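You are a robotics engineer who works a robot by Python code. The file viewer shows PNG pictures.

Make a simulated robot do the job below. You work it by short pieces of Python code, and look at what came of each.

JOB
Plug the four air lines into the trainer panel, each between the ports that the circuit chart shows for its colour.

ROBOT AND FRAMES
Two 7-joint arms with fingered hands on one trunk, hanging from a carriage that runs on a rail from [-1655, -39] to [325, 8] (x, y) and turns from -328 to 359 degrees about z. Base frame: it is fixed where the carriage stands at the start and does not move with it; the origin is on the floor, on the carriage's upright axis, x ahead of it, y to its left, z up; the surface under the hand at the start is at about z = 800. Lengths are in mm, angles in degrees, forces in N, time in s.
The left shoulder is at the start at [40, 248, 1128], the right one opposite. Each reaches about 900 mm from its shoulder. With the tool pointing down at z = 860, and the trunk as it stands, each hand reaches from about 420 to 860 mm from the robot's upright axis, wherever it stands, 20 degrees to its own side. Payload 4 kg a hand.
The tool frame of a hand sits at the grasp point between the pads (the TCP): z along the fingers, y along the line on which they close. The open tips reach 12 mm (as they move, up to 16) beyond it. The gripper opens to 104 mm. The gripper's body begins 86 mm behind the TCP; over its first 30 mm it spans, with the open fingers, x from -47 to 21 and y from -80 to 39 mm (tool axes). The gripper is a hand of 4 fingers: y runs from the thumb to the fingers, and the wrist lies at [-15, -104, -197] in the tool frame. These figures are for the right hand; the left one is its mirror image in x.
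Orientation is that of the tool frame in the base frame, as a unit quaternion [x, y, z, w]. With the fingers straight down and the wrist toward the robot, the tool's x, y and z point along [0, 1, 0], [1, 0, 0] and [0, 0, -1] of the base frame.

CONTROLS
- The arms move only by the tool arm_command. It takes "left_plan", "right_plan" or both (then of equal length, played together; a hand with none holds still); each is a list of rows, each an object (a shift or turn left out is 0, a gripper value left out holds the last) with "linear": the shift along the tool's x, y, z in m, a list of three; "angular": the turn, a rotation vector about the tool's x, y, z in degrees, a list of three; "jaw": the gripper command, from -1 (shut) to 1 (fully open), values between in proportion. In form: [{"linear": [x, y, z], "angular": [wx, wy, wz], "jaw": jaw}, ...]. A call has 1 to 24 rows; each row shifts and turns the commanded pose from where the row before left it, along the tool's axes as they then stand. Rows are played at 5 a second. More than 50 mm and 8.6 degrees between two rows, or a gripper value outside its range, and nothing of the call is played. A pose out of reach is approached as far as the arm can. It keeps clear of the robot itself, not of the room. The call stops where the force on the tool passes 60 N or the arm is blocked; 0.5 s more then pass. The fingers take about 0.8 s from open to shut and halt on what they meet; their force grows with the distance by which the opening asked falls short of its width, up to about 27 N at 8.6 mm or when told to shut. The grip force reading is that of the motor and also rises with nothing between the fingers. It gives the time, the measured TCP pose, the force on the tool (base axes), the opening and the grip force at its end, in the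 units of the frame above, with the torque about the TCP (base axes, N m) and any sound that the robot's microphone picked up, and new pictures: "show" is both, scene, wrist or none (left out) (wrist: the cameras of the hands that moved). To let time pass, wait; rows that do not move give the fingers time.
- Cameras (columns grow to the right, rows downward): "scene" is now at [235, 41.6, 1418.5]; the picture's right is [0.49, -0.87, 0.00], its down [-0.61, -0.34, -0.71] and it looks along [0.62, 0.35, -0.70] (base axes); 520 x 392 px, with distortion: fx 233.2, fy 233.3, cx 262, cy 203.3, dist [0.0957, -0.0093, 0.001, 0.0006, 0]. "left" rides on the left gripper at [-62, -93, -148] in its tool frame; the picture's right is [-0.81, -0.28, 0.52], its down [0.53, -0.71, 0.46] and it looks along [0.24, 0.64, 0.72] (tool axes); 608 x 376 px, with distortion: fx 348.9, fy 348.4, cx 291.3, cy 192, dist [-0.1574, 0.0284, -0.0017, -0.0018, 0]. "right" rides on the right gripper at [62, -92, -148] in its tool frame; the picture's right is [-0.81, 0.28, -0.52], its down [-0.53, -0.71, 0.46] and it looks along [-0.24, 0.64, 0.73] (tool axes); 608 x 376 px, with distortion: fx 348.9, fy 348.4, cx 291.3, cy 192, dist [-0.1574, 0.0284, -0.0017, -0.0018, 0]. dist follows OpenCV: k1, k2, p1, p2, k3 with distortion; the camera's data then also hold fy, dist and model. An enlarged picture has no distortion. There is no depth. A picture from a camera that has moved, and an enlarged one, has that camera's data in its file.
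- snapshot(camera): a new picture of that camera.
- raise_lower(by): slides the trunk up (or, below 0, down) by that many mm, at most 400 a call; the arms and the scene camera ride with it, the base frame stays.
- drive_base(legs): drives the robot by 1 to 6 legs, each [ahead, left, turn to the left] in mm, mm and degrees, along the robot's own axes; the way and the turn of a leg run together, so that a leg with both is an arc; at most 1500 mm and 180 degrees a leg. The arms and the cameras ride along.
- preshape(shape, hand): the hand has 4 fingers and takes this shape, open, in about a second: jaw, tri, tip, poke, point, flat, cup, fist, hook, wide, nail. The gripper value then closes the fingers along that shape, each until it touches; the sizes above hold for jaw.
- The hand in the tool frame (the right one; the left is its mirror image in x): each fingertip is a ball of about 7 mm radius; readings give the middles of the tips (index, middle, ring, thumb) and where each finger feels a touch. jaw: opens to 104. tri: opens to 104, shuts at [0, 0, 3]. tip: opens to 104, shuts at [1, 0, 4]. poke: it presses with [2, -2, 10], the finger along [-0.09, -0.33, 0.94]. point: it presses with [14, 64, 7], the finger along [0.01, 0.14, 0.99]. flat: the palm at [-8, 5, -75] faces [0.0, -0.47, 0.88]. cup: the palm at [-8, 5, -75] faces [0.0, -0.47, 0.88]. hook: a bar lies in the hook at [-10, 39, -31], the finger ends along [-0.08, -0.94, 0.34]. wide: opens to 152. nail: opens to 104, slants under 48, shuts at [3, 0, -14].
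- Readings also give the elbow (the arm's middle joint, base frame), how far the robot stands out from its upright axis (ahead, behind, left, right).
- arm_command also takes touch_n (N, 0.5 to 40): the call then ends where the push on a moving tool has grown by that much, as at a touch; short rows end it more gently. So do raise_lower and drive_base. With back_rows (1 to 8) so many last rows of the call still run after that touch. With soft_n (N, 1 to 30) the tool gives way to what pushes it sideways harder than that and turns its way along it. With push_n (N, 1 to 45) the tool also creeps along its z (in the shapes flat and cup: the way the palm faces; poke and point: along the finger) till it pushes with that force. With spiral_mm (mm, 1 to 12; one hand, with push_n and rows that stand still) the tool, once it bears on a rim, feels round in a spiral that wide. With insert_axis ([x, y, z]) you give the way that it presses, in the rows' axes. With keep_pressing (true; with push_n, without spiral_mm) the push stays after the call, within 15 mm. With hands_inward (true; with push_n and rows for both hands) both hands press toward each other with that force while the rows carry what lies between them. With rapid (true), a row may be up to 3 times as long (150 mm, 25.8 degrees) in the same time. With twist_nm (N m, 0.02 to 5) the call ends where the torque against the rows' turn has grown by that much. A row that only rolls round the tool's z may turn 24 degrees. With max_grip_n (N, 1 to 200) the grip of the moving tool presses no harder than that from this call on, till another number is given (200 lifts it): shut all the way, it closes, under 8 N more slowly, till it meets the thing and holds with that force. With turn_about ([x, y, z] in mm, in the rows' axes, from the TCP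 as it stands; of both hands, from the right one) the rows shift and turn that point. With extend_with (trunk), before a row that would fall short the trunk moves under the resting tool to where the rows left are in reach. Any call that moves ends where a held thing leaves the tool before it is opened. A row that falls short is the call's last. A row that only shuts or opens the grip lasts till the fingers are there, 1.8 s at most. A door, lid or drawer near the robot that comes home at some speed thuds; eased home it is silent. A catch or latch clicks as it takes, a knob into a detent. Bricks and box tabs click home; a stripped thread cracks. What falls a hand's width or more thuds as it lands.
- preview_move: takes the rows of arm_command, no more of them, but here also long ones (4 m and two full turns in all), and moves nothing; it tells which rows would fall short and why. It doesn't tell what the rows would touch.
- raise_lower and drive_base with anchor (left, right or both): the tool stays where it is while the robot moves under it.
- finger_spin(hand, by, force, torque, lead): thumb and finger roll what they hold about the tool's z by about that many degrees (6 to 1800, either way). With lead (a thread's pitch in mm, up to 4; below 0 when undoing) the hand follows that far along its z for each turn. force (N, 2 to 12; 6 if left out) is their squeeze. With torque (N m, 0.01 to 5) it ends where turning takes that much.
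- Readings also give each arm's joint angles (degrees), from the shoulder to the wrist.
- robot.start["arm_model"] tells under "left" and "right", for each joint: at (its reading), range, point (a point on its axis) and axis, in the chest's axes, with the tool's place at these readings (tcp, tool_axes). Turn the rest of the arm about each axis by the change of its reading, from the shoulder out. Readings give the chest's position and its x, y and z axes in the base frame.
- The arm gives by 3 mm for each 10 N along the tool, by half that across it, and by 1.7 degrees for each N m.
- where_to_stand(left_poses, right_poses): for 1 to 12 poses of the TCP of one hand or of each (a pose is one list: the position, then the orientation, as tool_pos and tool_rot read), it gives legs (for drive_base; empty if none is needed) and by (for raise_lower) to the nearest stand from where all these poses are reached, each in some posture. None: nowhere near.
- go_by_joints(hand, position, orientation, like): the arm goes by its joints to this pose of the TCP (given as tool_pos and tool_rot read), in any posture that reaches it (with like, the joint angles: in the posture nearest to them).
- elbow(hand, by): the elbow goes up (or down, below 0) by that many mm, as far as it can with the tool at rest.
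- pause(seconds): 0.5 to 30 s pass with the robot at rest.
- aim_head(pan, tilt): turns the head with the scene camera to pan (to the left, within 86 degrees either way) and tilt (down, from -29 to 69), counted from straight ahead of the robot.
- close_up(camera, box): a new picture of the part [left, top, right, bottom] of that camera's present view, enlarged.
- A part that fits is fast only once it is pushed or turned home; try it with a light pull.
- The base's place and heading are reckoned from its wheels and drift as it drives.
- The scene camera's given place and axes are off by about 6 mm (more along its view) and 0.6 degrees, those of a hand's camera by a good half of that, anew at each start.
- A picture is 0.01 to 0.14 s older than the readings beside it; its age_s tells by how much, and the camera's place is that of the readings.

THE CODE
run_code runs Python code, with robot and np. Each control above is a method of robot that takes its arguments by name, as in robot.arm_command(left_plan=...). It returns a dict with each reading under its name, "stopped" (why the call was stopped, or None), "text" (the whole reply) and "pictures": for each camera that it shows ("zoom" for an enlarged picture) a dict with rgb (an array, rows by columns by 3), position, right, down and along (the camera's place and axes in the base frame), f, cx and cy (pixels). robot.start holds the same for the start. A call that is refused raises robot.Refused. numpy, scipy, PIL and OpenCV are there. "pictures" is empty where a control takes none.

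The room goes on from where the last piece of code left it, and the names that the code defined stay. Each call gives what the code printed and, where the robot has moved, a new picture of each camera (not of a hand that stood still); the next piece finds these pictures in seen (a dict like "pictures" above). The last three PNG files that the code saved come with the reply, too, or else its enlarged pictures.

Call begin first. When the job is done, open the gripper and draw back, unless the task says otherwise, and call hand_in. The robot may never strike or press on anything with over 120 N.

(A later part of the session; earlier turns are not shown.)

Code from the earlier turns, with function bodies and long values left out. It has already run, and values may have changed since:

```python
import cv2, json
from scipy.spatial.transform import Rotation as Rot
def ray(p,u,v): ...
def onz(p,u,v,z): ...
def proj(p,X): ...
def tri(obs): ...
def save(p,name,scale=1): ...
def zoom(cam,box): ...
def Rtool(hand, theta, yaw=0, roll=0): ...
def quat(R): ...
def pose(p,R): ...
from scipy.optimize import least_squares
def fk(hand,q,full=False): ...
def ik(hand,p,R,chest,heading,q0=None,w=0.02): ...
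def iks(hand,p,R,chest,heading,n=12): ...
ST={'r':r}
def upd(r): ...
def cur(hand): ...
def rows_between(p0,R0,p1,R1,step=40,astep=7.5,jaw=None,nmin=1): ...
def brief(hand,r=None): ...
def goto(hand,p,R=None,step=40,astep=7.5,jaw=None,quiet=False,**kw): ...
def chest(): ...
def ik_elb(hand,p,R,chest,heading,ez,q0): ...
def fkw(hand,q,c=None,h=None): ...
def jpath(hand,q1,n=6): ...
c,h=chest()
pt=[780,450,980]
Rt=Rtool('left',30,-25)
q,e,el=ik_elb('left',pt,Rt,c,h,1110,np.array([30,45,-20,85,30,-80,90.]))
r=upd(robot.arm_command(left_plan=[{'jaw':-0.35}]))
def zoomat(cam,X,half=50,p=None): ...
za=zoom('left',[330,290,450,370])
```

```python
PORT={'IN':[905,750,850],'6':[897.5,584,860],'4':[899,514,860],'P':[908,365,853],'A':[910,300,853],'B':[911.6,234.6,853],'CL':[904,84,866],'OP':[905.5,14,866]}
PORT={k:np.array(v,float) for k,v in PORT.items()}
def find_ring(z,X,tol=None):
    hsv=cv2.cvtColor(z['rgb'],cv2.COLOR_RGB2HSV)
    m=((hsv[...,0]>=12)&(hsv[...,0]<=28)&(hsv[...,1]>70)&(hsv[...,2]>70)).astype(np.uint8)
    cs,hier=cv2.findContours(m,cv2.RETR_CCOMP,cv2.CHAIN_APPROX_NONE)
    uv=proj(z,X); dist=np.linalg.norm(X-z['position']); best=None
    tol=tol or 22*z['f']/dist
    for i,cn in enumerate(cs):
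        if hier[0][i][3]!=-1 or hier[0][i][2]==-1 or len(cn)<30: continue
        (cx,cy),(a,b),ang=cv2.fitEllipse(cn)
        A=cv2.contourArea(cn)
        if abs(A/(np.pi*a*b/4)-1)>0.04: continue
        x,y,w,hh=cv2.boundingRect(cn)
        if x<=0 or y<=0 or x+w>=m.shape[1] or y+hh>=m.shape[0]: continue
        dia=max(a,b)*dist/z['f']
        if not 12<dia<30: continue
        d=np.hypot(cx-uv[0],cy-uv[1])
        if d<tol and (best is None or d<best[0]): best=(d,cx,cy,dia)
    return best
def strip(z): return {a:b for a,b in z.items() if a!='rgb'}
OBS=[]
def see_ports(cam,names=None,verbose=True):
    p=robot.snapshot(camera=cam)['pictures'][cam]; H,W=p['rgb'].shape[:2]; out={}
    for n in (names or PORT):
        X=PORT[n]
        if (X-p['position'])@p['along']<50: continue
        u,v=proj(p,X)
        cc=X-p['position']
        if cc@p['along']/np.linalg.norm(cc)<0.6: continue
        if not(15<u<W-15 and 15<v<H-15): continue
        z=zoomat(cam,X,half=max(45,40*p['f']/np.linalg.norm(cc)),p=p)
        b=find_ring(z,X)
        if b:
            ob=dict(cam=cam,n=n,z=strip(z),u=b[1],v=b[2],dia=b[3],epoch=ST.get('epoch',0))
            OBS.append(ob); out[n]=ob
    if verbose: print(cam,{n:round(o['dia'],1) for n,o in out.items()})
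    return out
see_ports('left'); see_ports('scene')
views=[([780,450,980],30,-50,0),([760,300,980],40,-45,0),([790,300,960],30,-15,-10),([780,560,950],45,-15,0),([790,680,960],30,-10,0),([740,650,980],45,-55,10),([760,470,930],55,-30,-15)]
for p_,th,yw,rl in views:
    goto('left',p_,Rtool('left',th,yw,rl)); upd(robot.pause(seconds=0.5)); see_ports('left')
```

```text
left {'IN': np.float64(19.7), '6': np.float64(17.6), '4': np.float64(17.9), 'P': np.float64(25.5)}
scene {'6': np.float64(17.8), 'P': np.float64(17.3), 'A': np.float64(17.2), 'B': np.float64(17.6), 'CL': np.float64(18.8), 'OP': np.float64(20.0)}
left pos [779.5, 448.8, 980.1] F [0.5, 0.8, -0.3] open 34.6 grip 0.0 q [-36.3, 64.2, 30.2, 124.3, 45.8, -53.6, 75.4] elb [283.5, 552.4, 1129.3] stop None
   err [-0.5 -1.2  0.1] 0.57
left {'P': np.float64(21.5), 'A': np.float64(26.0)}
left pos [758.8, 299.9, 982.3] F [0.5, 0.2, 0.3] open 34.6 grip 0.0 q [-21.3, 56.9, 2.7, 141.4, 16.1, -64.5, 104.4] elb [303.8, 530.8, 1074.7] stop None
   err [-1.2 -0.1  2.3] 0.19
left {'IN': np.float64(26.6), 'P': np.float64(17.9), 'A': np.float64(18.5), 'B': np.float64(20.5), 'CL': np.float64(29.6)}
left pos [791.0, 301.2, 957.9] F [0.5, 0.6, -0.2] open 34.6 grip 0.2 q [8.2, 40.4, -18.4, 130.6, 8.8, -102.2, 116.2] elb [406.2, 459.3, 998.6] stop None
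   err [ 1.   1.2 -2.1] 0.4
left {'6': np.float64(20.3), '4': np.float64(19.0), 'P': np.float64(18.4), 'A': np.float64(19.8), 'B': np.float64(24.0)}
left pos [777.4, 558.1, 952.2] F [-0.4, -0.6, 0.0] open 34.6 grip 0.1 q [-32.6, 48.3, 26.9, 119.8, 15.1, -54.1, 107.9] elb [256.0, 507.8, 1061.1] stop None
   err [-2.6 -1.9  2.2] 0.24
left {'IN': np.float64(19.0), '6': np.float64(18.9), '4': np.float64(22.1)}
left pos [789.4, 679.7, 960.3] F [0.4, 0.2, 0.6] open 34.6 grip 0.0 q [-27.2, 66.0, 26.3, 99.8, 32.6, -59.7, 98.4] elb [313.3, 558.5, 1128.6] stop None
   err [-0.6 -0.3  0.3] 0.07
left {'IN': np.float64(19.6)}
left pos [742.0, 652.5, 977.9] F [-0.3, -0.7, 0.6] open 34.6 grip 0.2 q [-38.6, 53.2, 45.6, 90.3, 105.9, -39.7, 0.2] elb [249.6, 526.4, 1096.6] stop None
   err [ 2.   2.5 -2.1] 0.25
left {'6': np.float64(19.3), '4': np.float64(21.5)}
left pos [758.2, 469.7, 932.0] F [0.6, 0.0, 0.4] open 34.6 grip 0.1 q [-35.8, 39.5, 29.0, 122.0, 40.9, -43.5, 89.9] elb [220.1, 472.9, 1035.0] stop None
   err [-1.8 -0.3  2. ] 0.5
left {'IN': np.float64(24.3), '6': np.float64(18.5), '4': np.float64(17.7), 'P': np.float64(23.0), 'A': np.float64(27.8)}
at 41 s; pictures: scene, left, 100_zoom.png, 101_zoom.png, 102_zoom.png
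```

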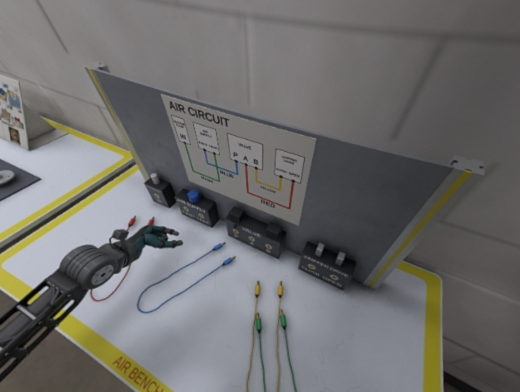

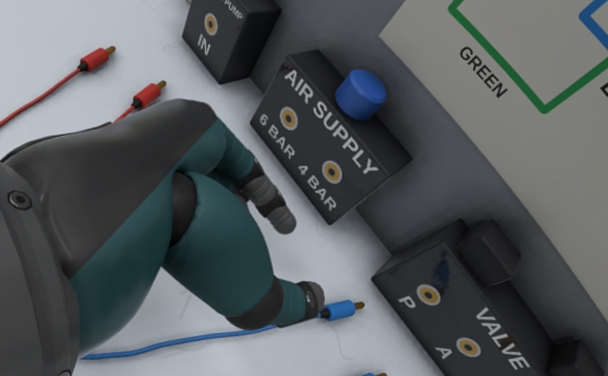

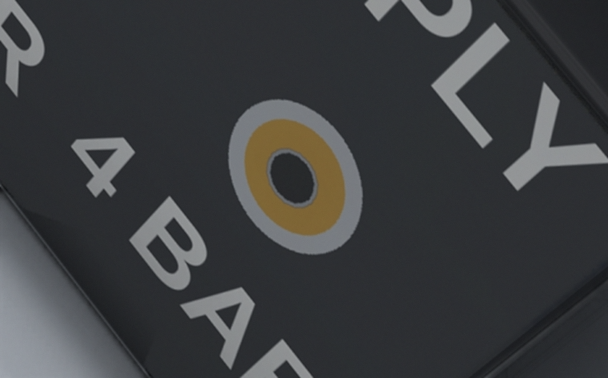

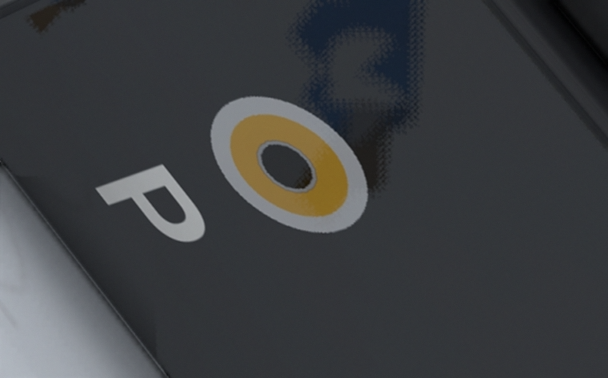

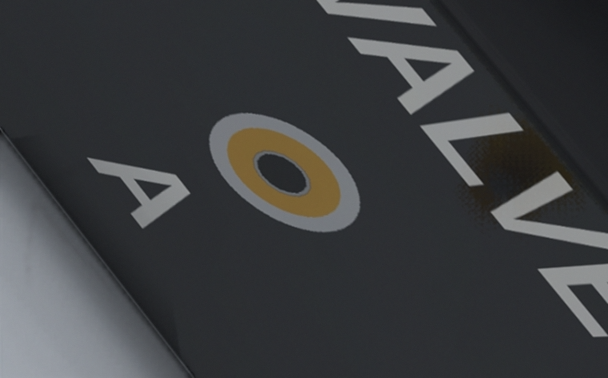

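```python
CORR={'left':np.zeros(6),'right':np.zeros(6),'scene':np.zeros(6)}
def fix(z,cam,c=None):
    c=CORR[cam] if c is None else c
    M=np.column_stack([z['right'],z['down'],z['along']])
    M2=M@Rot.from_rotvec(np.radians(c[3:])).as_matrix()
    o=dict(z); o['position']=np.array(z['position'])+M@c[:3]
    o['right'],o['down'],o['along']=M2[:,0],M2[:,1],M2[:,2]
    return o
def bundle(obs,cams,names,verbose=True):
    def unpack(x):
        return {c:x[6*i:6*i+6] for i,c in enumerate(cams)},{n:x[6*len(cams)+3*i:6*len(cams)+3*i+3] for i,n in enumerate(names)}
    def res(x,raw=False):
        cc,pp=unpack(x); out=[]
        for o in obs:
            z=fix(o['z'],o['cam'],cc.get(o['cam'])); X=pp[o['n']]
            e=(proj(z,X)-[o['u'],o['v']])*((X-z['position'])@z['along'])/z['f']
            out+=list(e/(1 if raw else 0.4))
        if raw: return np.array(out).reshape(-1,2)
        for c in cams:
            s=2 if c=='scene' else 1
            out+=list(cc[c][:3]/(3*s))+list(cc[c][3:]/(0.35*s))
        for n in names: out+=list((pp[n]-PORT[n])/30)
        return np.array(out)
    x0=np.concatenate([CORR[c] for c in cams]+[PORT[n] for n in names])
    s=least_squares(res,x0,loss='soft_l1')
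    cc,pp=unpack(s.x); e=res(s.x,True)
    sd=np.sqrt(np.diag(np.linalg.inv(s.jac.T@s.jac))); sc,sp=unpack(sd)
    if verbose:
        print('rms',np.sqrt((e**2).mean()).round(2),'max',np.abs(e).max().round(2))
        for c in cams: print(c,cc[c],sc[c])
        for n in names: print(n,pp[n],sp[n])
    return cc,pp,e
cc,pp,e=bundle(OBS,['left','scene'],list(PORT))
for o,ee in zip(OBS,e): print(o['cam'],o['n'],ee,end=' | ')
```

```text
rms 0.52 max 2.27
left [ 1.23  0.31 -2.55  0.11 -0.34  0.09] [1.27 1.25 0.66 0.16 0.18 0.08]
scene [-0.95  0.41 -0.67 -0.12 -0.    0.19] [4.44 5.11 3.1  0.36 0.31 0.17]
IN [896.97 731.53 857.12] [1.06 1.06 1.55]
6 [900.91 587.5  856.94] [0.61 0.68 0.73]
4 [902.65 517.56 856.43] [0.63 0.67 0.7 ]
P [906.61 367.52 854.97] [0.72 0.59 0.71]
A [908.26 302.16 854.44] [0.79 0.58 0.74]
B [909.76 236.89 853.6 ] [1.19 0.59 1.61]
CL [913.43  85.96 852.52] [1.51 1.07 1.74]
OP [906.97  16.1  866.71] [14.58  1.92 26.23]
left IN [0.18 0.14] | left 6 [ 0.26 -0.58] | left 4 [ 0.35 -0.48] | left P [ 0.76 -0.  ] | scene 6 [0.01 0.04] | scene P [-0.04 -0.04] | scene A [-0.01 -0.15] | scene B [0.03 0.11] | scene CL [-0.01  0.03] | scene OP [0. 0.] | left P [-0.33  0.58] | left A [-0.27  0.6 ] | left IN [-0.23 -0.15] | left P [-0.2  -0.74] | left A [-0.07 -0.61] | left B [-0.11 -0.22] | left CL [ 0.01 -0.03] | left 6 [-0.11  0.22] | left 4 [-0.01  0.11] | left P [0.18 0.1 ] | left A [0.31 0.11] | left B [0.02 0.12] | left IN [-0.08 -1.06] | left 6 [-0.26 -2.06] | left 4 [-0.57 -2.27] | left IN [ 0.69 -0.03] | left 6 [0.16 0.1 ] | left 4 [0.32 0.24] | left IN [-0.39  1.41] | left 6 [0.01 0.36] | left 4 [0.   0.28] | left P [-0.11  0.1 ] | left A [-0.02  0.22] |
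at 41 s; pictures: none, as the robot has not moved
```

```python
CORR.update(cc); PORT.update(pp); PORT['OP']=PORT['CL']+[1.8,-70,0]
PYAW=1.45
def masks(rgb,col):
    hsv=cv2.cvtColor(cv2.GaussianBlur(rgb,(3,3),0),cv2.COLOR_RGB2HSV); H,S,V=[hsv[...,i].astype(int) for i in range(3)]
    if col=='blue': m=(H>95)&(H<118)&(S>120)&(V>45)
    if col=='red': m=((H<8)|(H>170))&(S>120)&(V>40)
    if col=='green': m=(H>55)&(H<90)&(S>100)&(V>30)
    if col in('yellow','brass'): m=(H>12)&(H<34)&(S>110)&(V>28)
    return m.astype(np.uint8)
DIM=dict(rb=8.5,Lb=26,rp=3.7,Lp=15)
def axis_of(yaw,pitch):
    a,b=np.radians([yaw,pitch]); return np.array([np.cos(a)*np.cos(b),np.sin(a)*np.cos(b),np.sin(b)])
def projN(z,P):
    Q=P-z['position']; return np.column_stack([z['f']*(Q@z['right'])/(Q@z['along'])+z['cx'],z['f']*(Q@z['down'])/(Q@z['along'])+z['cy']])
def hull(z,c,a,prof):
    e1=np.cross(a,[0,0,1.]); e1/=np.linalg.norm(e1); e2=np.cross(a,e1)
    t=np.linspace(0,2*np.pi,40,endpoint=False); circ=np.outer(np.cos(t),e1)+np.outer(np.sin(t),e2)
    P=np.vstack([c+a*s+circ*r_ for s,r_ in prof]); uv=projN(z,P)
    from scipy.spatial import ConvexHull
    h=ConvexHull(uv); return uv[h.vertices],h.equations
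def profs(D):
    rb,Lb,rp,Lp=D['rb'],D['Lb'],D['rp'],D['Lp']
    return [(-Lb/2,rb-1),(-Lb/2+1,rb),(Lb/2-1,rb),(Lb/2,rb-1)],[(Lb/2,rp),(Lb/2+Lp-1.5,rp),(Lb/2+Lp,rp-1.3)]
def draw(z,c,a,name=None,D=None,extra=[]):
    im=z['rgb'].copy()
    for pr in profs(D or DIM):
        h,_=hull(z,c,a,pr); cv2.polylines(im,[(h*16).astype(np.int32)],True,(255,0,255),1,cv2.LINE_AA,4)
    for X in extra:
        u,v=proj(z,X); cv2.drawMarker(im,(int(u),int(v)),(0,255,255),cv2.MARKER_CROSS,12,1)
    if name: save(im,name)
    return im
b1=np.array([847,404,808.5])
goto('left',[800,445,880],Rtool('left',30,-25)); upd(robot.pause(seconds=0.5))
v1=fix(zoomat('left',b1,60),'left'); see_ports('left')
goto('left',[810,440,880],Rtool('left',30,-25,-25)); upd(robot.pause(seconds=0.5))
v2=fix(zoomat('left',b1,60),'left'); see_ports('left')
v3=fix(zoomat('scene',b1,40),'scene')
for i,v in enumerate([v1,v2,v3]): draw(v,b1,axis_of(-25,0),f'v{i}.png')
```

```text
left pos [801.4, 446.6, 880.0] F [0.7, 0.2, -0.3] open 34.6 grip 0.1 q [-14.0, 43.6, 2.4, 118.3, 7.2, -68.4, 97.1] elb [317.7, 479.9, 1013.1] stop None
   err [1.4 1.6 0. ] 0.39
left {'IN': np.float64(21.8), '6': np.float64(19.0), '4': np.float64(18.3), 'P': np.float64(26.0)}
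left pos [809.5, 439.5, 878.9] F [-0.5, 0.5, -0.6] open 34.6 grip 0.1 q [-5.4, 44.9, 6.8, 107.8, 39.2, -74.8, 88.6] elb [349.6, 488.9, 1019.8] stop None
   err [-0.5 -0.5 -1.1] 0.42
left {'6': np.float64(22.0), '4': np.float64(18.9), 'P': np.float64(23.3)}
at 45 s; pictures: scene, left, v0.png, v1.png, v2.png
```

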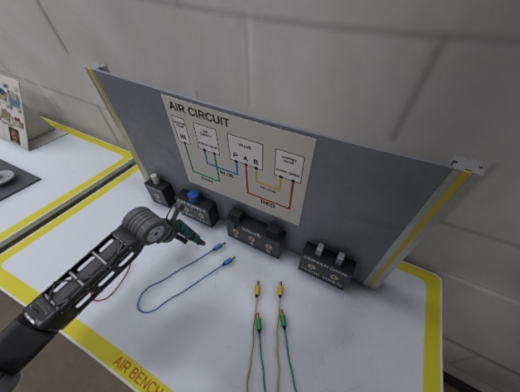

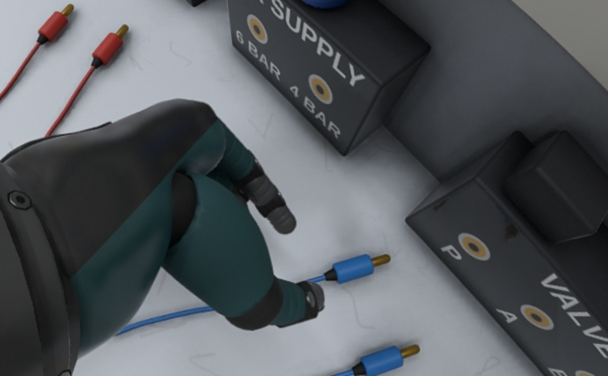

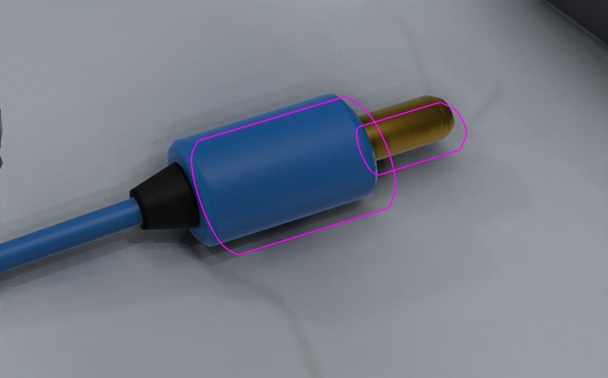

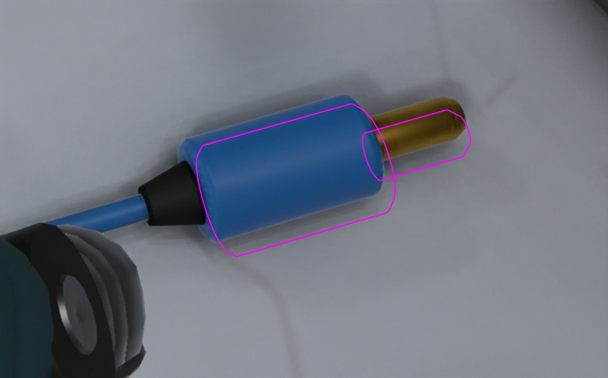

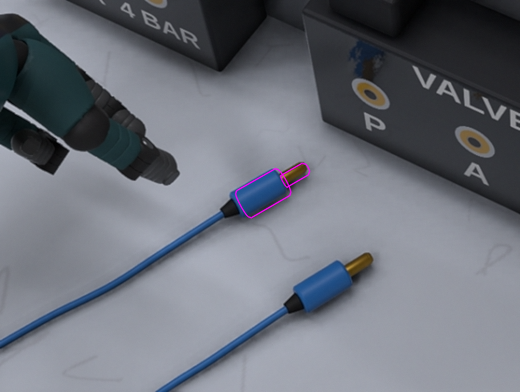

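```python
def contour_pts(z,col,c,a,reach=9):
    m=masks(z['rgb'],col)|masks(z['rgb'],'brass')
    s=z['f']/((c-z['position'])@z['along'])
    k=max(3,int(1.0*s)|1)
    m=cv2.morphologyEx(m,cv2.MORPH_CLOSE,cv2.getStructuringElement(cv2.MORPH_ELLIPSE,(k,k)))
    k=max(3,int(5.2*s)|1)
    mo=cv2.morphologyEx(m,cv2.MORPH_OPEN,cv2.getStructuringElement(cv2.MORPH_ELLIPSE,(k,k)))
    m=m&cv2.dilate(mo,cv2.getStructuringElement(cv2.MORPH_ELLIPSE,(max(3,int(3*s)|1),)*2))
    cs,_=cv2.findContours(m,cv2.RETR_EXTERNAL,cv2.CHAIN_APPROX_NONE)
    if not cs: return np.zeros((0,2))
    pts=np.vstack([x[:,0] for x in cs]).astype(float)
    H,W=m.shape; pts=pts[(pts[:,0]>1)&(pts[:,1]>1)&(pts[:,0]<W-2)&(pts[:,1]<H-2)]
    d=sdist(z,pts,c,a,DIM); pts=pts[d<reach]
    return pts[::max(1,len(pts)//250)]
def sdist(z,pts,c,a,D):
    s=z['f']/((c-z['position'])@z['along'])
    ds=[(pts@eq[:,:2].T+eq[:,2]).max(1) for eq in [hull(z,c,a,pr)[1] for pr in profs(D)]]
    return (np.minimum(*ds)+0.5)/s
def fitplug(views,col,c0,yaw0,pitch0=0,prior=None,dims=False,verbose=True,reach=9):
    x=np.r_[c0,yaw0,pitch0,[DIM[k] for k in DIM]] if dims else np.r_[c0,yaw0,pitch0].astype(float)
    for it,(rc,fs) in enumerate([(reach,2.0),(4,0.6),(2,0.25)]):
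        P=[contour_pts(z,col,x[:3],axis_of(*x[3:5]),rc) for z in views]
        def res(x):
            D=dict(zip(DIM,x[5:])) if dims else DIM; a=axis_of(*x[3:5])
            out=[]
            for z,p in zip(views,P):
                if len(p):
                    d=sdist(z,p,x[:3],a,D); out.append(np.sign(d)*fs*np.sqrt(np.log1p((d/fs)**2)))
            if prior: out.append(np.atleast_1d(prior(x[:3],a)))
            return np.concatenate(out)
        s=least_squares(res,x,diff_step=None,x_scale=1.0,jac=lambda x:numjac(res,x)); x=s.x
    D=dict(zip(DIM,x[5:])) if dims else DIM
    if verbose:
        print('plug',x,[ (len(p),round(float(np.median(np.abs(sdist(z,p,x[:3],axis_of(*x[3:5]),D)))),2)) for z,p in zip(views,P) if len(p)])
    return x
def numjac(f,x,h=0.02):
    J=[]
    for i in range(len(x)):
        d=np.zeros(len(x)); d[i]=h; J.append((f(x+d)-f(x-d))/(2*h))
    return np.array(J).T
x=fitplug([v1,v2,v3],'blue',b1,-25,dims=True)
for v in (v1,v2,v3): fitplug([v],'blue',x[:3],-25,dims=True,prior=lambda c,a:[10*(c[2]-808.5),300*a[2]])
for i,v in enumerate([v1,v2,v3]): draw(v,x[:3],axis_of(*x[3:5]),f'v{i}.png',dict(zip(DIM,x[5:])))
```

```text
plug [846.47 406.79 807.3  -24.64  -0.26   7.76  26.98   3.2   16.06] [(344, 0.08), (341, 0.07), (179, 0.21)]
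plug [845.5  406.71 808.5  -24.66   0.     7.74  27.53   3.19  15.94] [(344, 0.05)]
plug [847.14 406.5  808.5  -24.66   0.     7.71  26.46   3.2   15.95] [(341, 0.05)]
plug [845.79 406.46 808.5  -24.9    0.     7.79  27.25   3.04  15.75] [(179, 0.15)]
at 45 s; pictures: v0.png, v1.png, v2.png
```

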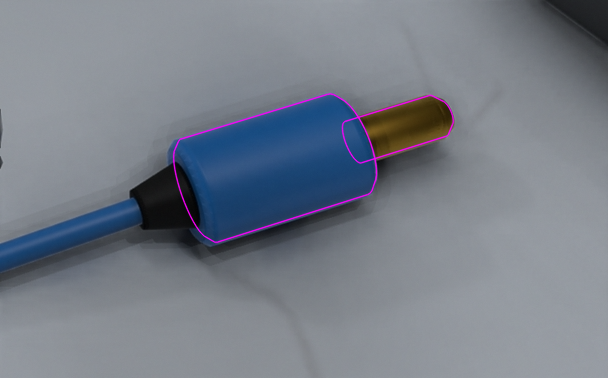

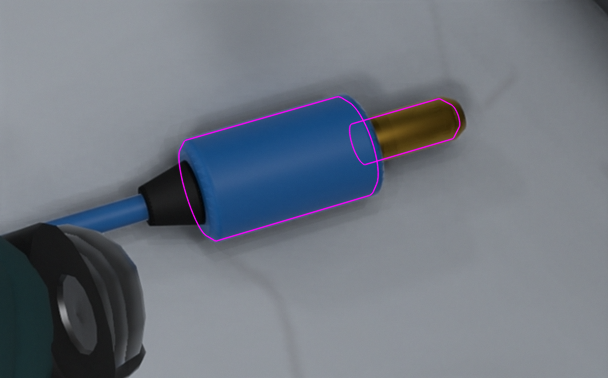

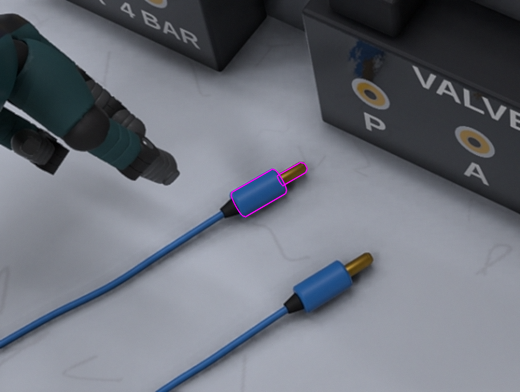

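```python
DIM.update(rb=7.75,Lb=27.5,rp=3.2,Lp=16)
ZP=807.5
def tips_mid(hand):
    f=np.array(ST['r'][hand+'_fingertips']); return (f[0]+f[3])/2
def table_prior(c,a): return [10*(c[2]-ZP),300*a[2]]
def measure_table(hand,col,c,yaw,name=None):
    v=fix(zoomat(hand,np.array(c),60),hand)
    x=fitplug([v],col,c,yaw,prior=table_prior)
    if name: draw(v,x[:3],axis_of(*x[3:5]),name)
    return x
def grasp_pose(hand,x,theta=30,back=3,dz=0):
    R=Rtool(hand,theta,x[3]); g=x[:3]-axis_of(x[3],0)*back+[0,0,dz]
    return g-R@np.array([0,0,3.2]),R
xb1=x[:5].copy()
p,R=grasp_pose('left',xb1,dz=25)
goto('left',p,R); upd(robot.pause(seconds=0.5))
xb1=measure_table('left','blue',xb1[:3],xb1[3],'m.png')
print(ST['r']['left_fingertips'])
```

```text
left pos [844.7, 408.4, 835.4] F [-0.1, 0.4, 0.3] open 34.6 grip 0.1 q [-3.2, 37.3, -9.1, 108.0, -0.6, -66.3, 99.3] elb [356.2, 451.5, 985.7] stop None
   err [ 2.4 -0.3  0.3] 0.45
plug [845.76 405.75 807.5  -24.93   0.  ] [(258, 0.08)]
[[0.0, 23.5, 3.4], [8.6, -3.3, -47.3], [25.4, -6.5, -54.9], [-0.6, -24.5, 3.0]]
at 46 s; pictures: scene, left, m.png
```

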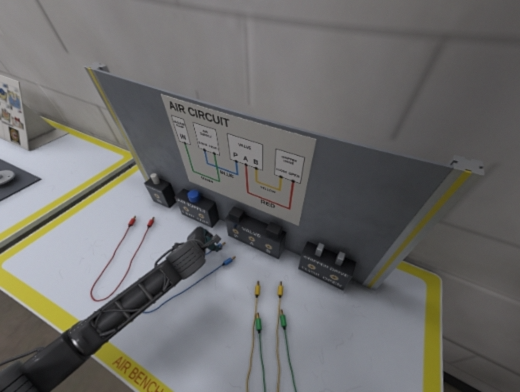

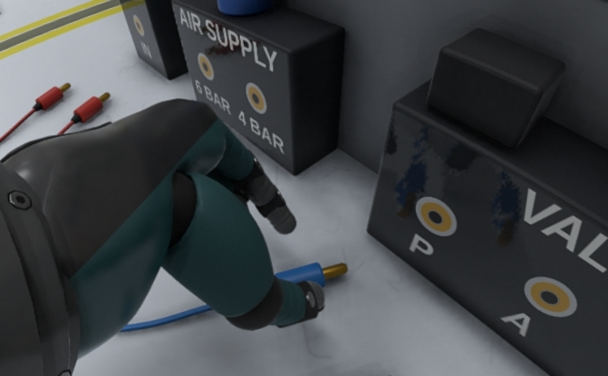

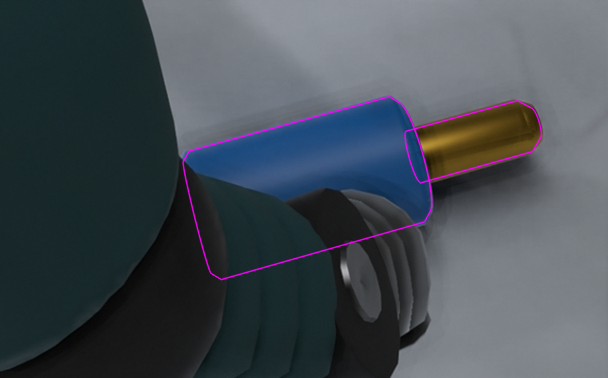

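```python
def nudge(hand,d,n=1,jaw=None,rot=None,tail=0,quiet=False,**kw):
    p0,R0=cur(hand); R1=R0 if rot is None else Rot.from_rotvec(np.radians(rot)).as_matrix()@R0
    rows=rows_between(p0,R0,p0+np.array(d,float),R1,jaw=jaw,nmin=n)+[{} if jaw is None else {'jaw':jaw}]*tail
    r=upd(robot.arm_command(**{hand+'_plan':rows},**kw))
    if not quiet: brief(hand)
    return r
def settle(hand,p,R,tol=0.5,tries=3):
    for i in range(tries):
        p0,R0=cur(hand)
        if np.linalg.norm(p0-p)<tol and Rot.from_matrix(R0.T@R).magnitude()<0.008: break
        goto(hand,p,R,quiet=True); upd(robot.pause(seconds=0.5))
    p0,R0=cur(hand); print('settle err',(p0-p).round(1),round(np.degrees(Rot.from_matrix(R0.T@R).magnitude()),2))
p,R=grasp_pose('left',xb1,dz=6)
settle('left',p,R)
r=nudge('left',[0,0,-9],n=9,touch_n=3)
print(r['text'][:900])
```

```text
settle err [-0.9  1.9  1.1] 0.47
left pos [839.9, 410.0, 813.1] F [0.5, -0.1, 1.3] open 31.9 grip 0.0 q [-4.2, 37.4, -10.3, 105.8, -1.8, -63.4, 100.5] elb [355.3, 448.3, 987.3] stop stopped in row 9 (left hand): the force on the tool changed by as much as was asked; the commanded pose now lies on the row's line, as far along as the tool got
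time_s: 52.1
left_tool_pos: [839.9, 410.0, 813.1]
left_tool_rot: [0.211, 0.943, -0.055, 0.251]
left_force: [0.5, -0.1, 1.3]
left_wrist_torque: [-0.08, 0.02, -0.02]
left_opening: 31.9
left_grasp_force: 0.0
left_shape: tip
left_fingertips: [[0.0, 23.5, 3.4], [8.6, -3.3, -47.3], [25.4, -6.5, -54.9], [-1.3, -24.5, 3.1]]
left_touch: [-, -, -, [5.7, -26.6, 11.3]]
left_joint angles: [-4.2, 37.4, -10.3, 105.8, -1.8, -63.4, 100.5]
left_elbow: [355.3, 448.3, 987.3]
right_tool_pos: [708.4, -310.0, 1420.2]
right_tool_rot: [0.704, 0.71, 0.0, 0.0]
right_force: [-0.1, 0.2, 0.6]
right_wrist_torque: [0.02, -0.04, -0.03]
right_opening: 12.4
right_grasp_force: 0.1
right_shape: tip
right_fingertips: [[1.6, 12.9, 4.2], [-8.4, -3.5, -47.5], [-24.5, -6.8, -56.2], [0.6, -15.1, 3.1]]
right_joint angles: [135.8, 66.1, -78.9, 105.6, -81.0, 107.4, -138.7]
right_elbow: [456.2, -520.4, 1365.4]
left joints allow a tur
at 52 s; pictures: scene, left
```

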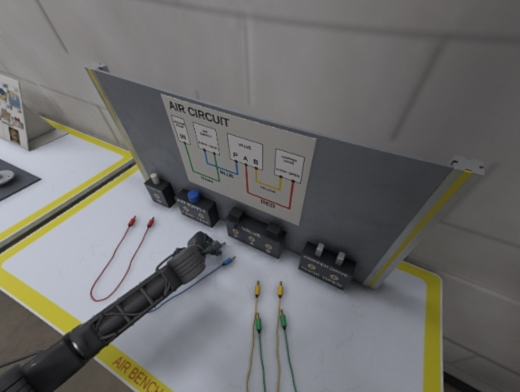

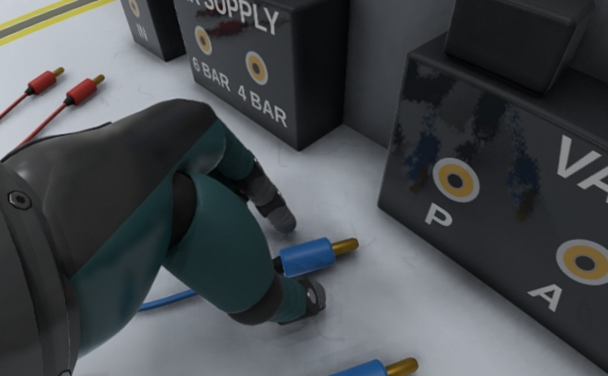

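```python
r=upd(robot.arm_command(left_plan=[{'jaw':-0.5},{'jaw':-0.6},{'jaw':-0.7},{'jaw':-1},{'jaw':-1}]))
brief('left'); print(r['left_fingertips'],r.get('left_touch'))
v=fix(zoomat('left',xb1[:3],60),'left')
x=fitplug([v],'blue',xb1[:3],xb1[3],prior=table_prior); draw(v,x[:3],axis_of(*x[3:5]),'m.png')
```

```text
left pos [840.0, 411.1, 814.8] F [0.8, 0.6, 4.9] open 17.5 grip 27.2 q [-4.2, 37.4, -10.3, 105.9, -1.9, -63.4, 100.5] elb [355.3, 448.3, 987.3] stop None
[[-1.1, 10.3, 0.9], [7.8, -2.3, -59.3], [25.0, -4.6, -66.2], [0.4, -9.8, 0.2]] [[0.0, 7.2, 1.9], None, None, [1.0, -5.7, 1.6]]
plug [847.73 408.36 807.51 -30.53   0.01] [(256, 0.14)]
at 54 s; pictures: scene, left, m.png
```

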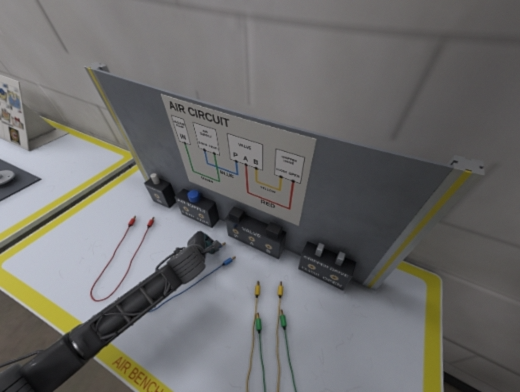

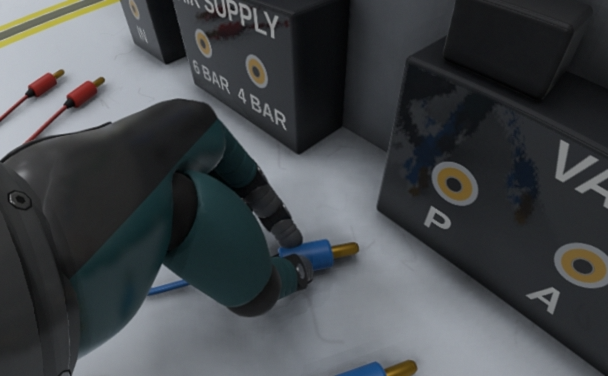

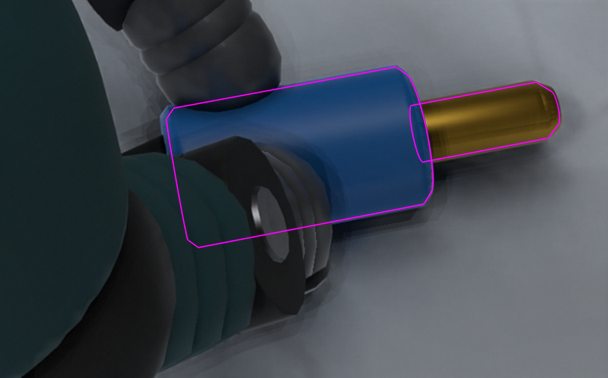

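```python
def mount(hand):
    p=robot.snapshot(camera=hand)['pictures'][hand]; t,R=cur(hand)
    return R.T@(p['position']-t), R.T@np.column_stack([p['right'],p['down'],p['along']])
MNT={h:mount(h) for h in('left','right')}; print(MNT)
def look_pose(hand,campos,target,roll,off=22):
    # camera at campos, target seen 'off' degrees to the free side of the picture
    d=np.array(target,float)-campos; d/=np.linalg.norm(d)
    r_=np.cross(d,[0,0,1.]); r_/=np.linalg.norm(r_); dn=np.cross(d,r_)
    M=np.column_stack([r_,dn,d])@Rot.from_euler('z',roll,degrees=True).as_matrix()@Rot.from_euler('y',off if hand=='right' else -off,degrees=True).as_matrix()
    R=M@MNT[hand][1].T
    return np.array(campos,float)-R@MNT[hand][0],R
c,h=chest()
for roll in (-30,-60,-90,-120,-150):
    p,R=look_pose('right',np.array([760,60,930.]),[860,420,830],roll)
    print(roll,p.round(0),[(q.round(0).tolist(),fkw('right',q)[2][3].round(0).tolist()) for q in iks('right',p,R,c,h,6)])
```

```text
{'left': (array([ -62.74,  -93.88, -147.33]), array([[-0.81,  0.53,  0.25],
       [-0.27, -0.71,  0.65],
       [ 0.52,  0.46,  0.72]])), 'right': (array([  63.09,  -92.47, -148.4 ]), array([[-0.81, -0.53, -0.24],
       [ 0.27, -0.71,  0.64],
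       [-0.52,  0.46,  0.72]]))}
-30 [878. 198. 890.] [([35.0, 3.0, -49.0, 65.0, 104.0, -28.0, -78.0], [548.0, -231.0, 993.0]), ([51.0, 11.0, -77.0, 65.0, -22.0, 16.0, 73.0], [601.0, -270.0, 1048.0])]
-60 [869. 211. 926.] [([50.0, 12.0, -74.0, 72.0, -40.0, 16.0, 61.0], [600.0, -275.0, 1048.0]), ([36.0, 5.0, -52.0, 72.0, 100.0, -29.0, -99.0], [553.0, -240.0, 997.0])]
-90 [842. 225. 952.] [([37.0, 7.0, -56.0, 80.0, 95.0, -28.0, -119.0], [554.0, -253.0, 998.0]), ([50.0, 13.0, -75.0, 80.0, -57.0, 16.0, 50.0], [599.0, -283.0, 1047.0])]
-120 [806. 238. 960.] [([62.0, 15.0, -93.0, 87.0, 164.0, -6.0, 172.0], [630.0, -294.0, 1098.0]), ([50.0, 14.0, -79.0, 87.0, -74.0, 14.0, 38.0], [597.0, -290.0, 1047.0]), ([39.0, 11.0, -65.0, 87.0, 90.0, -25.0, -138.0], [560.0, -272.0, 1005.0])]
-150 [768. 245. 949.] [([47.0, 15.0, -80.0, 91.0, -95.0, 16.0, 26.0], [584.0, -293.0, 1033.0]), ([63.0, 15.0, -99.0, 91.0, 149.0, -1.0, 158.0], [632.0, -294.0, 1101.0])]
at 54 s; pictures: none, as the robot has not moved
```

```python
p,R=look_pose('right',np.array([700,-40,960.]),[860,420,830],-100)
for q0 in ([50,14,-79,87,-74,14,38],[39,11,-65,87,90,-25,-138],[60,20,-90,90,-20,20,-20]):
    q,e,el=ik_elb('right',p,R,c,h,1070,np.array(q0,float)); print(q,e,el); jpath('right',q)
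```

```text
[ 49.44  35.16 -77.88 109.18 -91.02   8.28  78.85] 1.1172329613775434e-11 [ 566.35 -400.9  1070.  ]
   0.0 [ 708. -310. 1420.] wrist [ 637. -325. 1574.] elb [ 455. -524. 1367.]
   0.17 [ 794. -212. 1360.] wrist [ 721. -272. 1501.] elb [ 502. -508. 1350.]
   0.33 [ 852. -120. 1290.] wrist [ 779. -218. 1408.] elb [ 545. -490. 1315.]
   0.5 [ 881.  -42. 1214.] wrist [ 806. -164. 1305.] elb [ 577. -470. 1266.]
   0.67 [ 879.   21. 1133.] wrist [ 802. -113. 1204.] elb [ 593. -449. 1204.]
   0.83 [ 845.   74. 1051.] wrist [ 770.  -65. 1112.] elb [ 590. -425. 1137.]
   1.0 [782. 125. 987.] wrist [ 717.  -24. 1038.] elb [ 566. -401. 1070.]
[  49.44   35.16  -77.85  109.2    88.89   -8.32 -101.05] 7.196710047641413e-13 [ 566.35 -400.91 1070.  ]
   0.0 [ 708. -310. 1420.] wrist [ 637. -325. 1574.] elb [ 455. -524. 1367.]
   0.17 [ 694. -156. 1360.] wrist [ 700. -253. 1499.] elb [ 502. -508. 1350.]
   0.33 [ 663.  -49. 1373.] wrist [ 738. -192. 1426.] elb [ 545. -490. 1315.]
   0.5 [ 707.    5. 1407.] wrist [ 767. -144. 1351.] elb [ 577. -470. 1266.]
   0.67 [ 816.   33. 1354.] wrist [ 788. -104. 1257.] elb [ 593. -449. 1204.]
   0.83 [ 873.   71. 1181.] wrist [ 777.  -65. 1144.] elb [ 590. -425. 1137.]
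   1.0 [782. 125. 987.] wrist [ 717.  -24. 1038.] elb [ 566. -401. 1070.]
[ 49.44  35.16 -77.88 109.18 -91.02   8.28  78.85] 1.7071644824918355e-13 [ 566.35 -400.9  1070.  ]
   0.0 [ 708. -310. 1420.] wrist [ 637. -325. 1574.] elb [ 455. -524. 1367.]
   0.17 [ 794. -212. 1360.] wrist [ 721. -272. 1501.] elb [ 502. -508. 1350.]
   0.33 [ 852. -120. 1290.] wrist [ 779. -218. 1408.] elb [ 545. -490. 1315.]
   0.5 [ 881.  -42. 1214.] wrist [ 806. -164. 1305.] elb [ 577. -470. 1266.]
   0.67 [ 879.   21. 1133.] wrist [ 802. -113. 1204.] elb [ 593. -449. 1204.]
   0.83 [ 845.   74. 1051.] wrist [ 770.  -65. 1112.] elb [ 590. -425. 1137.]
   1.0 [782. 125. 987.] wrist [ 717.  -24. 1038.] elb [ 566. -401. 1070.]
at 54 s; pictures: none, as the robot has not moved
```

```python
pm=np.array([660,20,1080.])
q,e,el=ik_elb('right',pm,R,c,h,1130,np.array([50,40,-79,110,-74,14,60.])); print(q,e,el); jpath('right',q)
r=upd(robot.go_by_joints(hand='right',position=list(pm),orientation=quat(R),like=[float(a) for a in q])); brief('right')
goto('right',p,R); upd(robot.pause(seconds=0.5)); brief('left')
see_ports('right')
v=zoomat('right',xb1[:3],50); save(v,'m.png')
```

```text
[  42.39   63.25  -67.5   144.   -119.03   11.57  113.3 ] 1.59955947469067 [ 472.6  -516.3  1130.16]
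   0.0 [ 708. -310. 1420.] wrist [ 637. -325. 1574.] elb [ 455. -524. 1367.]
   0.17 [ 787. -234. 1352.] wrist [ 701. -285. 1489.] elb [ 484. -522. 1336.]
   0.33 [ 833. -165. 1284.] wrist [ 733. -246. 1395.] elb [ 504. -521. 1298.]
   0.5 [ 842. -108. 1219.] wrist [ 735. -209. 1303.] elb [ 514. -520. 1255.]
   0.67 [ 814.  -63. 1155.] wrist [ 707. -175. 1224.] elb [ 512. -519. 1211.]
   0.83 [ 752.  -21. 1102.] wrist [ 658. -148. 1164.] elb [ 498. -517. 1168.]
   1.0 [ 661.   20. 1079.] wrist [ 597. -128. 1130.] elb [ 473. -516. 1130.]
right pos [663.1, 21.2, 1079.8] F [0.0, 0.1, 0.1] open 12.4 grip 0.0 q [42.9, 63.3, -68.5, 143.6, -117.9, 10.8, 111.9] elb [474.3, -514.9, 1133.3] stop None
right pos [782.1, 124.5, 988.2] F [-0.3, 0.5, 0.5] open 12.4 grip 0.0 q [60.9, 36.3, -90.5, 109.5, -109.3, -0.2, 103.9] elb [593.3, -406.1, 1110.5] stop None
   err [ 0.5 -0.3  1.1] 0.26
left pos [842.3, 411.0, 816.7] F [-0.3, 0.4, 8.5] open 10.5 grip 26.6 q [-4.2, 37.5, -10.0, 106.2, -1.9, -63.5, 100.4] elb [351.1, 451.7, 984.3] stop None
right {'4': np.float64(18.8), 'P': np.float64(20.5), 'A': np.float64(21.8), 'B': np.float64(24.0)}
at 62 s; pictures: scene, right, left, m.png
```

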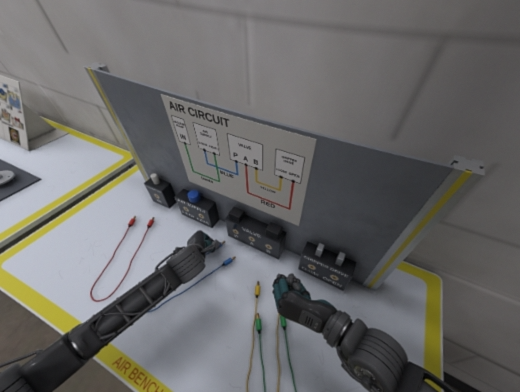

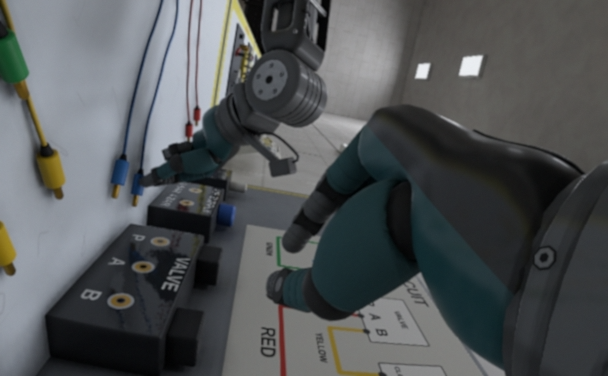

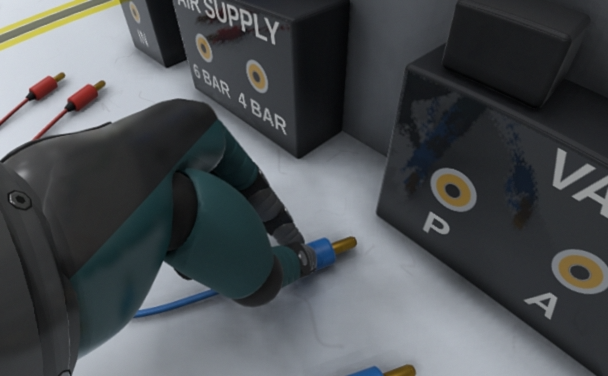

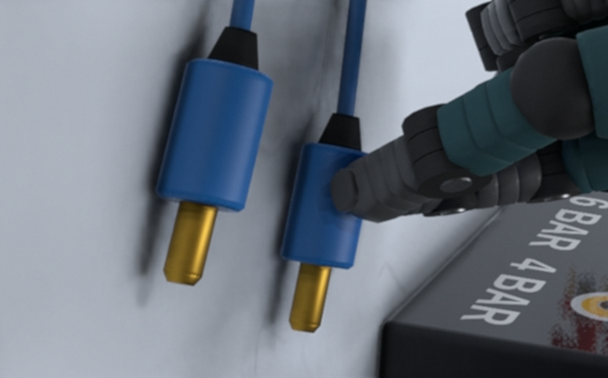

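```python
r=upd(robot.arm_command(left_plan=[{'jaw':-0.4}]*2)); brief('left')
nudge('left',[0,0,25],n=2)
ims=[]
def shot(cam,X,half=40):
    z=zoomat(cam,np.array(X),half); return z
t,_=cur('left')
ims.append(shot('right',t+[0,0,5])['rgb']); print(ST['r']['left_fingertips'])
r=upd(robot.preshape(shape='nail',hand='left')); 
r=upd(robot.arm_command(left_plan=[{'jaw':-0.45}]*2)); brief('left'); print(r['left_fingertips'])
ims.append(shot('right',t+[0,0,5])['rgb'])
save(np.hstack([np.rot90(i) for i in ims]),'m.png')
save(shot('left',t,90),'m2.png')
```

```text
left pos [840.9, 410.7, 817.1] F [0.1, 1.0, 0.6] open 31.1 grip 0.2 q [-4.3, 37.4, -10.0, 106.3, -1.9, -63.5, 100.4] elb [352.8, 448.5, 986.0] stop None
left pos [840.5, 410.1, 838.5] F [-0.5, -0.6, 0.1] open 30.9 grip 0.0 q [-4.1, 38.1, -8.8, 109.0, -0.4, -66.2, 99.3] elb [351.0, 452.2, 990.1] stop None
[[0.6, 23.1, 4.2], [8.8, -4.0, -46.9], [25.1, -7.1, -55.1], [0.7, -25.3, 3.3]]
left pos [840.4, 409.8, 838.0] F [-0.3, 0.6, 0.3] open 28.3 grip 0.1 q [-4.1, 38.1, -8.9, 109.0, -0.5, -66.2, 99.3] elb [351.0, 452.2, 990.1] stop None
[[-1.4, 21.4, -14.3], [8.8, -4.0, -46.9], [25.1, -7.1, -55.1], [-2.0, -21.2, -15.3]]
at 68 s; pictures: scene, left, m.png, m2.png
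```

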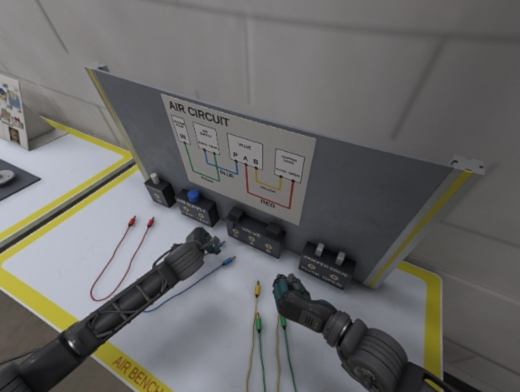

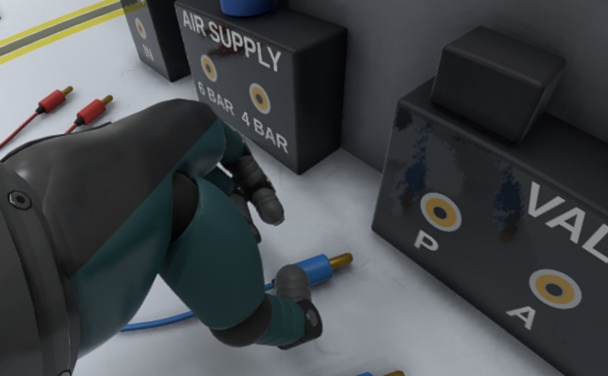

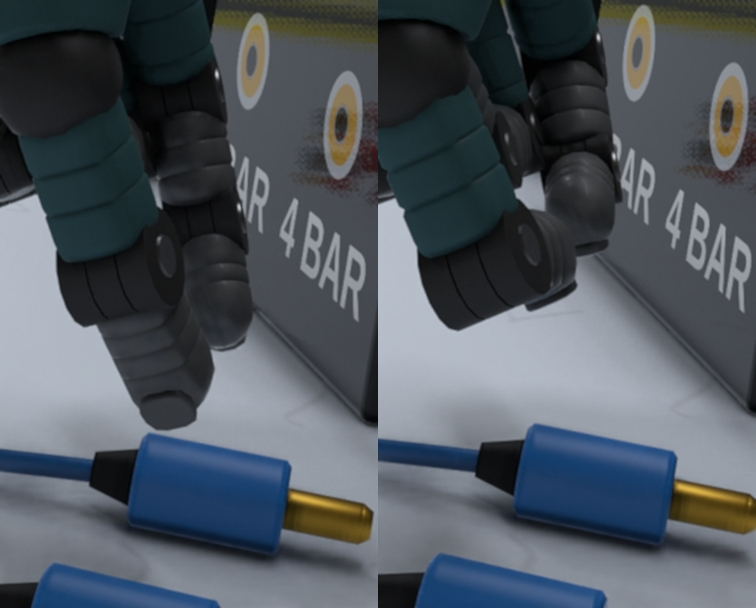

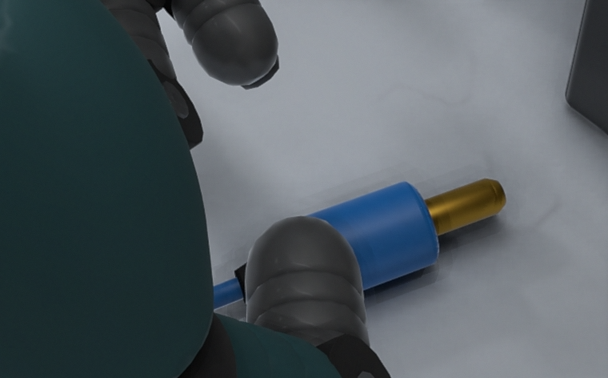

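```python
r=upd(robot.preshape(shape='tip',hand='left')); 
r=upd(robot.arm_command(left_plan=[{'jaw':-0.45}]*2)); brief('left')
xb1=measure_table('left','blue',xb1[:3],xb1[3])
def grasp_pose(hand,x,theta=20,back=3,dz=0,roll=4):
    R=Rtool(hand,theta,x[3],-roll if hand=='left' else roll); g=x[:3]-axis_of(x[3],0)*back+[0,0,dz]
    return g-R@np.array([0,0,3.2]),R
p,R=grasp_pose('left',xb1,dz=8)
goto('left',p,R); upd(robot.pause(seconds=0.5)); brief('left'); print(p)
for i in range(3):
    goto('left',p,R); 
```

```text
left pos [840.4, 409.8, 838.0] F [0.4, -0.4, 0.7] open 26.4 grip 0.0 q [-4.1, 38.1, -8.9, 109.0, -0.5, -66.2, 99.3] elb [351.0, 452.2, 990.1] stop None
plug [850.51 408.89 807.5  -20.95   0.01] [(255, 0.1)]
left pos [846.5, 409.2, 816.9] F [-0.3, -0.2, 0.2] open 26.4 grip 0.1 q [5.3, 35.2, -12.6, 101.7, 3.6, -78.4, 94.5] elb [396.1, 437.6, 981.7] stop None
   err [-0.3 -1.3 -1.6] 0.61
left pos [846.4, 409.3, 817.1] F [-0.1, 0.3, 0.5] open 26.4 grip 0.0 q [5.3, 35.2, -12.6, 101.8, 3.5, -78.4, 94.5] elb [396.1, 437.6, 981.7] stop None
[846.76 410.55 818.5 ]
left pos [846.0, 413.5, 818.3] F [-0.4, -0.2, -0.7] open 26.4 grip 0.0 q [5.3, 35.3, -12.7, 101.8, 3.0, -78.4, 94.5] elb [396.1, 437.6, 981.7] stop None
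   err [-0.8  3.  -0.2] 0.44
left pos [847.2, 408.1, 818.7] F [1.1, -0.4, 0.3] open 26.4 grip 0.1 q [5.3, 35.0, -12.7, 102.0, 3.0, -78.3, 94.7] elb [395.9, 437.1, 983.4] stop None
   err [ 0.4 -2.4  0.2] 0.13
left pos [846.7, 411.4, 819.2] F [0.4, 0.2, -0.2] open 26.4 grip 0.0 q [5.1, 35.4, -12.5, 101.9, 3.4, -77.8, 94.2] elb [395.8, 437.7, 981.0] stop None
   err [-0.1  0.9  0.7] 0.32
at 74 s; pictures: scene, left, 171_zoom.png
```

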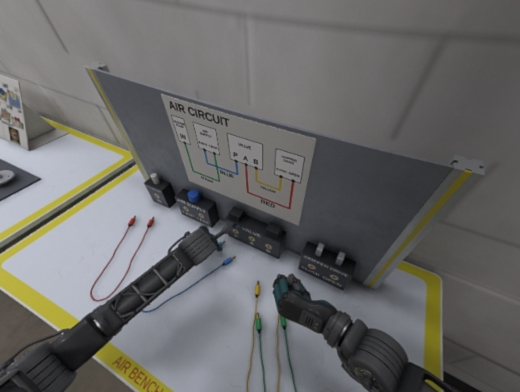

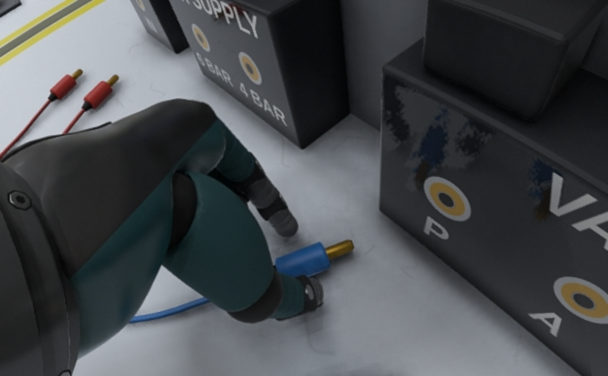

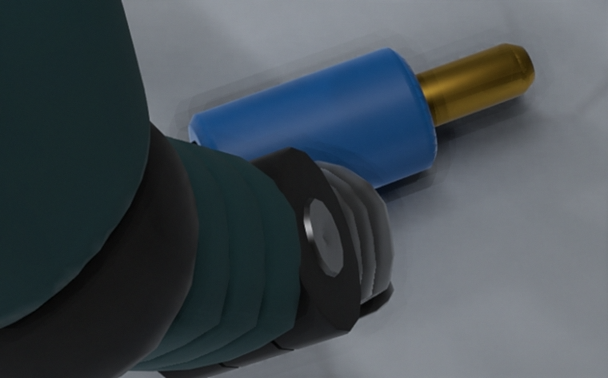

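```python
def touchinfo(hand):
    r=ST['r']; t,R=cur(hand); f=np.array(r[hand+'_fingertips'])
    print('  tips',f[0],f[3],'z',(t+R@f[0])[2].round(1),(t+R@f[3])[2].round(1),'touch',r.get(hand+'_touch'))
r=nudge('left',[0,0,-12],n=12,touch_n=4); touchinfo('left')
r=upd(robot.arm_command(left_plan=[{'jaw':-1}]*3,max_grip_n=5)); brief('left'); touchinfo('left')
t,_=cur('left')
a=shot('right',t+[5,0,0]); b=fix(shot('left',xb1[:3],60),'left')
x=fitplug([b],'blue',xb1[:3],xb1[3],prior=table_prior); draw(b,x[:3],axis_of(*x[3:5]),'m.png'); save(np.rot90(a['rgb']).copy(),'m2.png')
```

```text
left pos [848.0, 409.5, 813.3] F [0.2, 0.2, 2.8] open 25.0 grip 0.0 q [5.3, 35.7, -13.4, 101.3, 3.3, -77.0, 95.1] elb [395.9, 440.1, 984.5] stop stopped in row 10 (left hand): the force on the tool changed by as much as was asked; the commanded pose now lies on the row's line, as far along as the tool got
  tips [-0.4 21.3  4.1] [ -0.2 -21.7   2.8] z 808.1 812.2 touch [[6.0, 21.7, 10.7], None, None, None]
left pos [846.8, 411.0, 813.1] F [-1.0, 0.1, 0.3] open 10.3 grip 3.1 q [5.5, 35.7, -13.4, 101.0, 3.8, -77.3, 94.7] elb [396.0, 439.2, 982.3] stop None
  tips [-0.7 11.9  4.1] [  0.  -13.    2.8] z 808.6 811.4 touch [[0.6, 7.9, 5.0], None, None, [0.5, -7.8, 4.1]]
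plug [850.45 410.01 807.5  -24.41  -0.  ] [(307, 0.14)]
at 78 s; pictures: scene, left, m.png, m2.png
```

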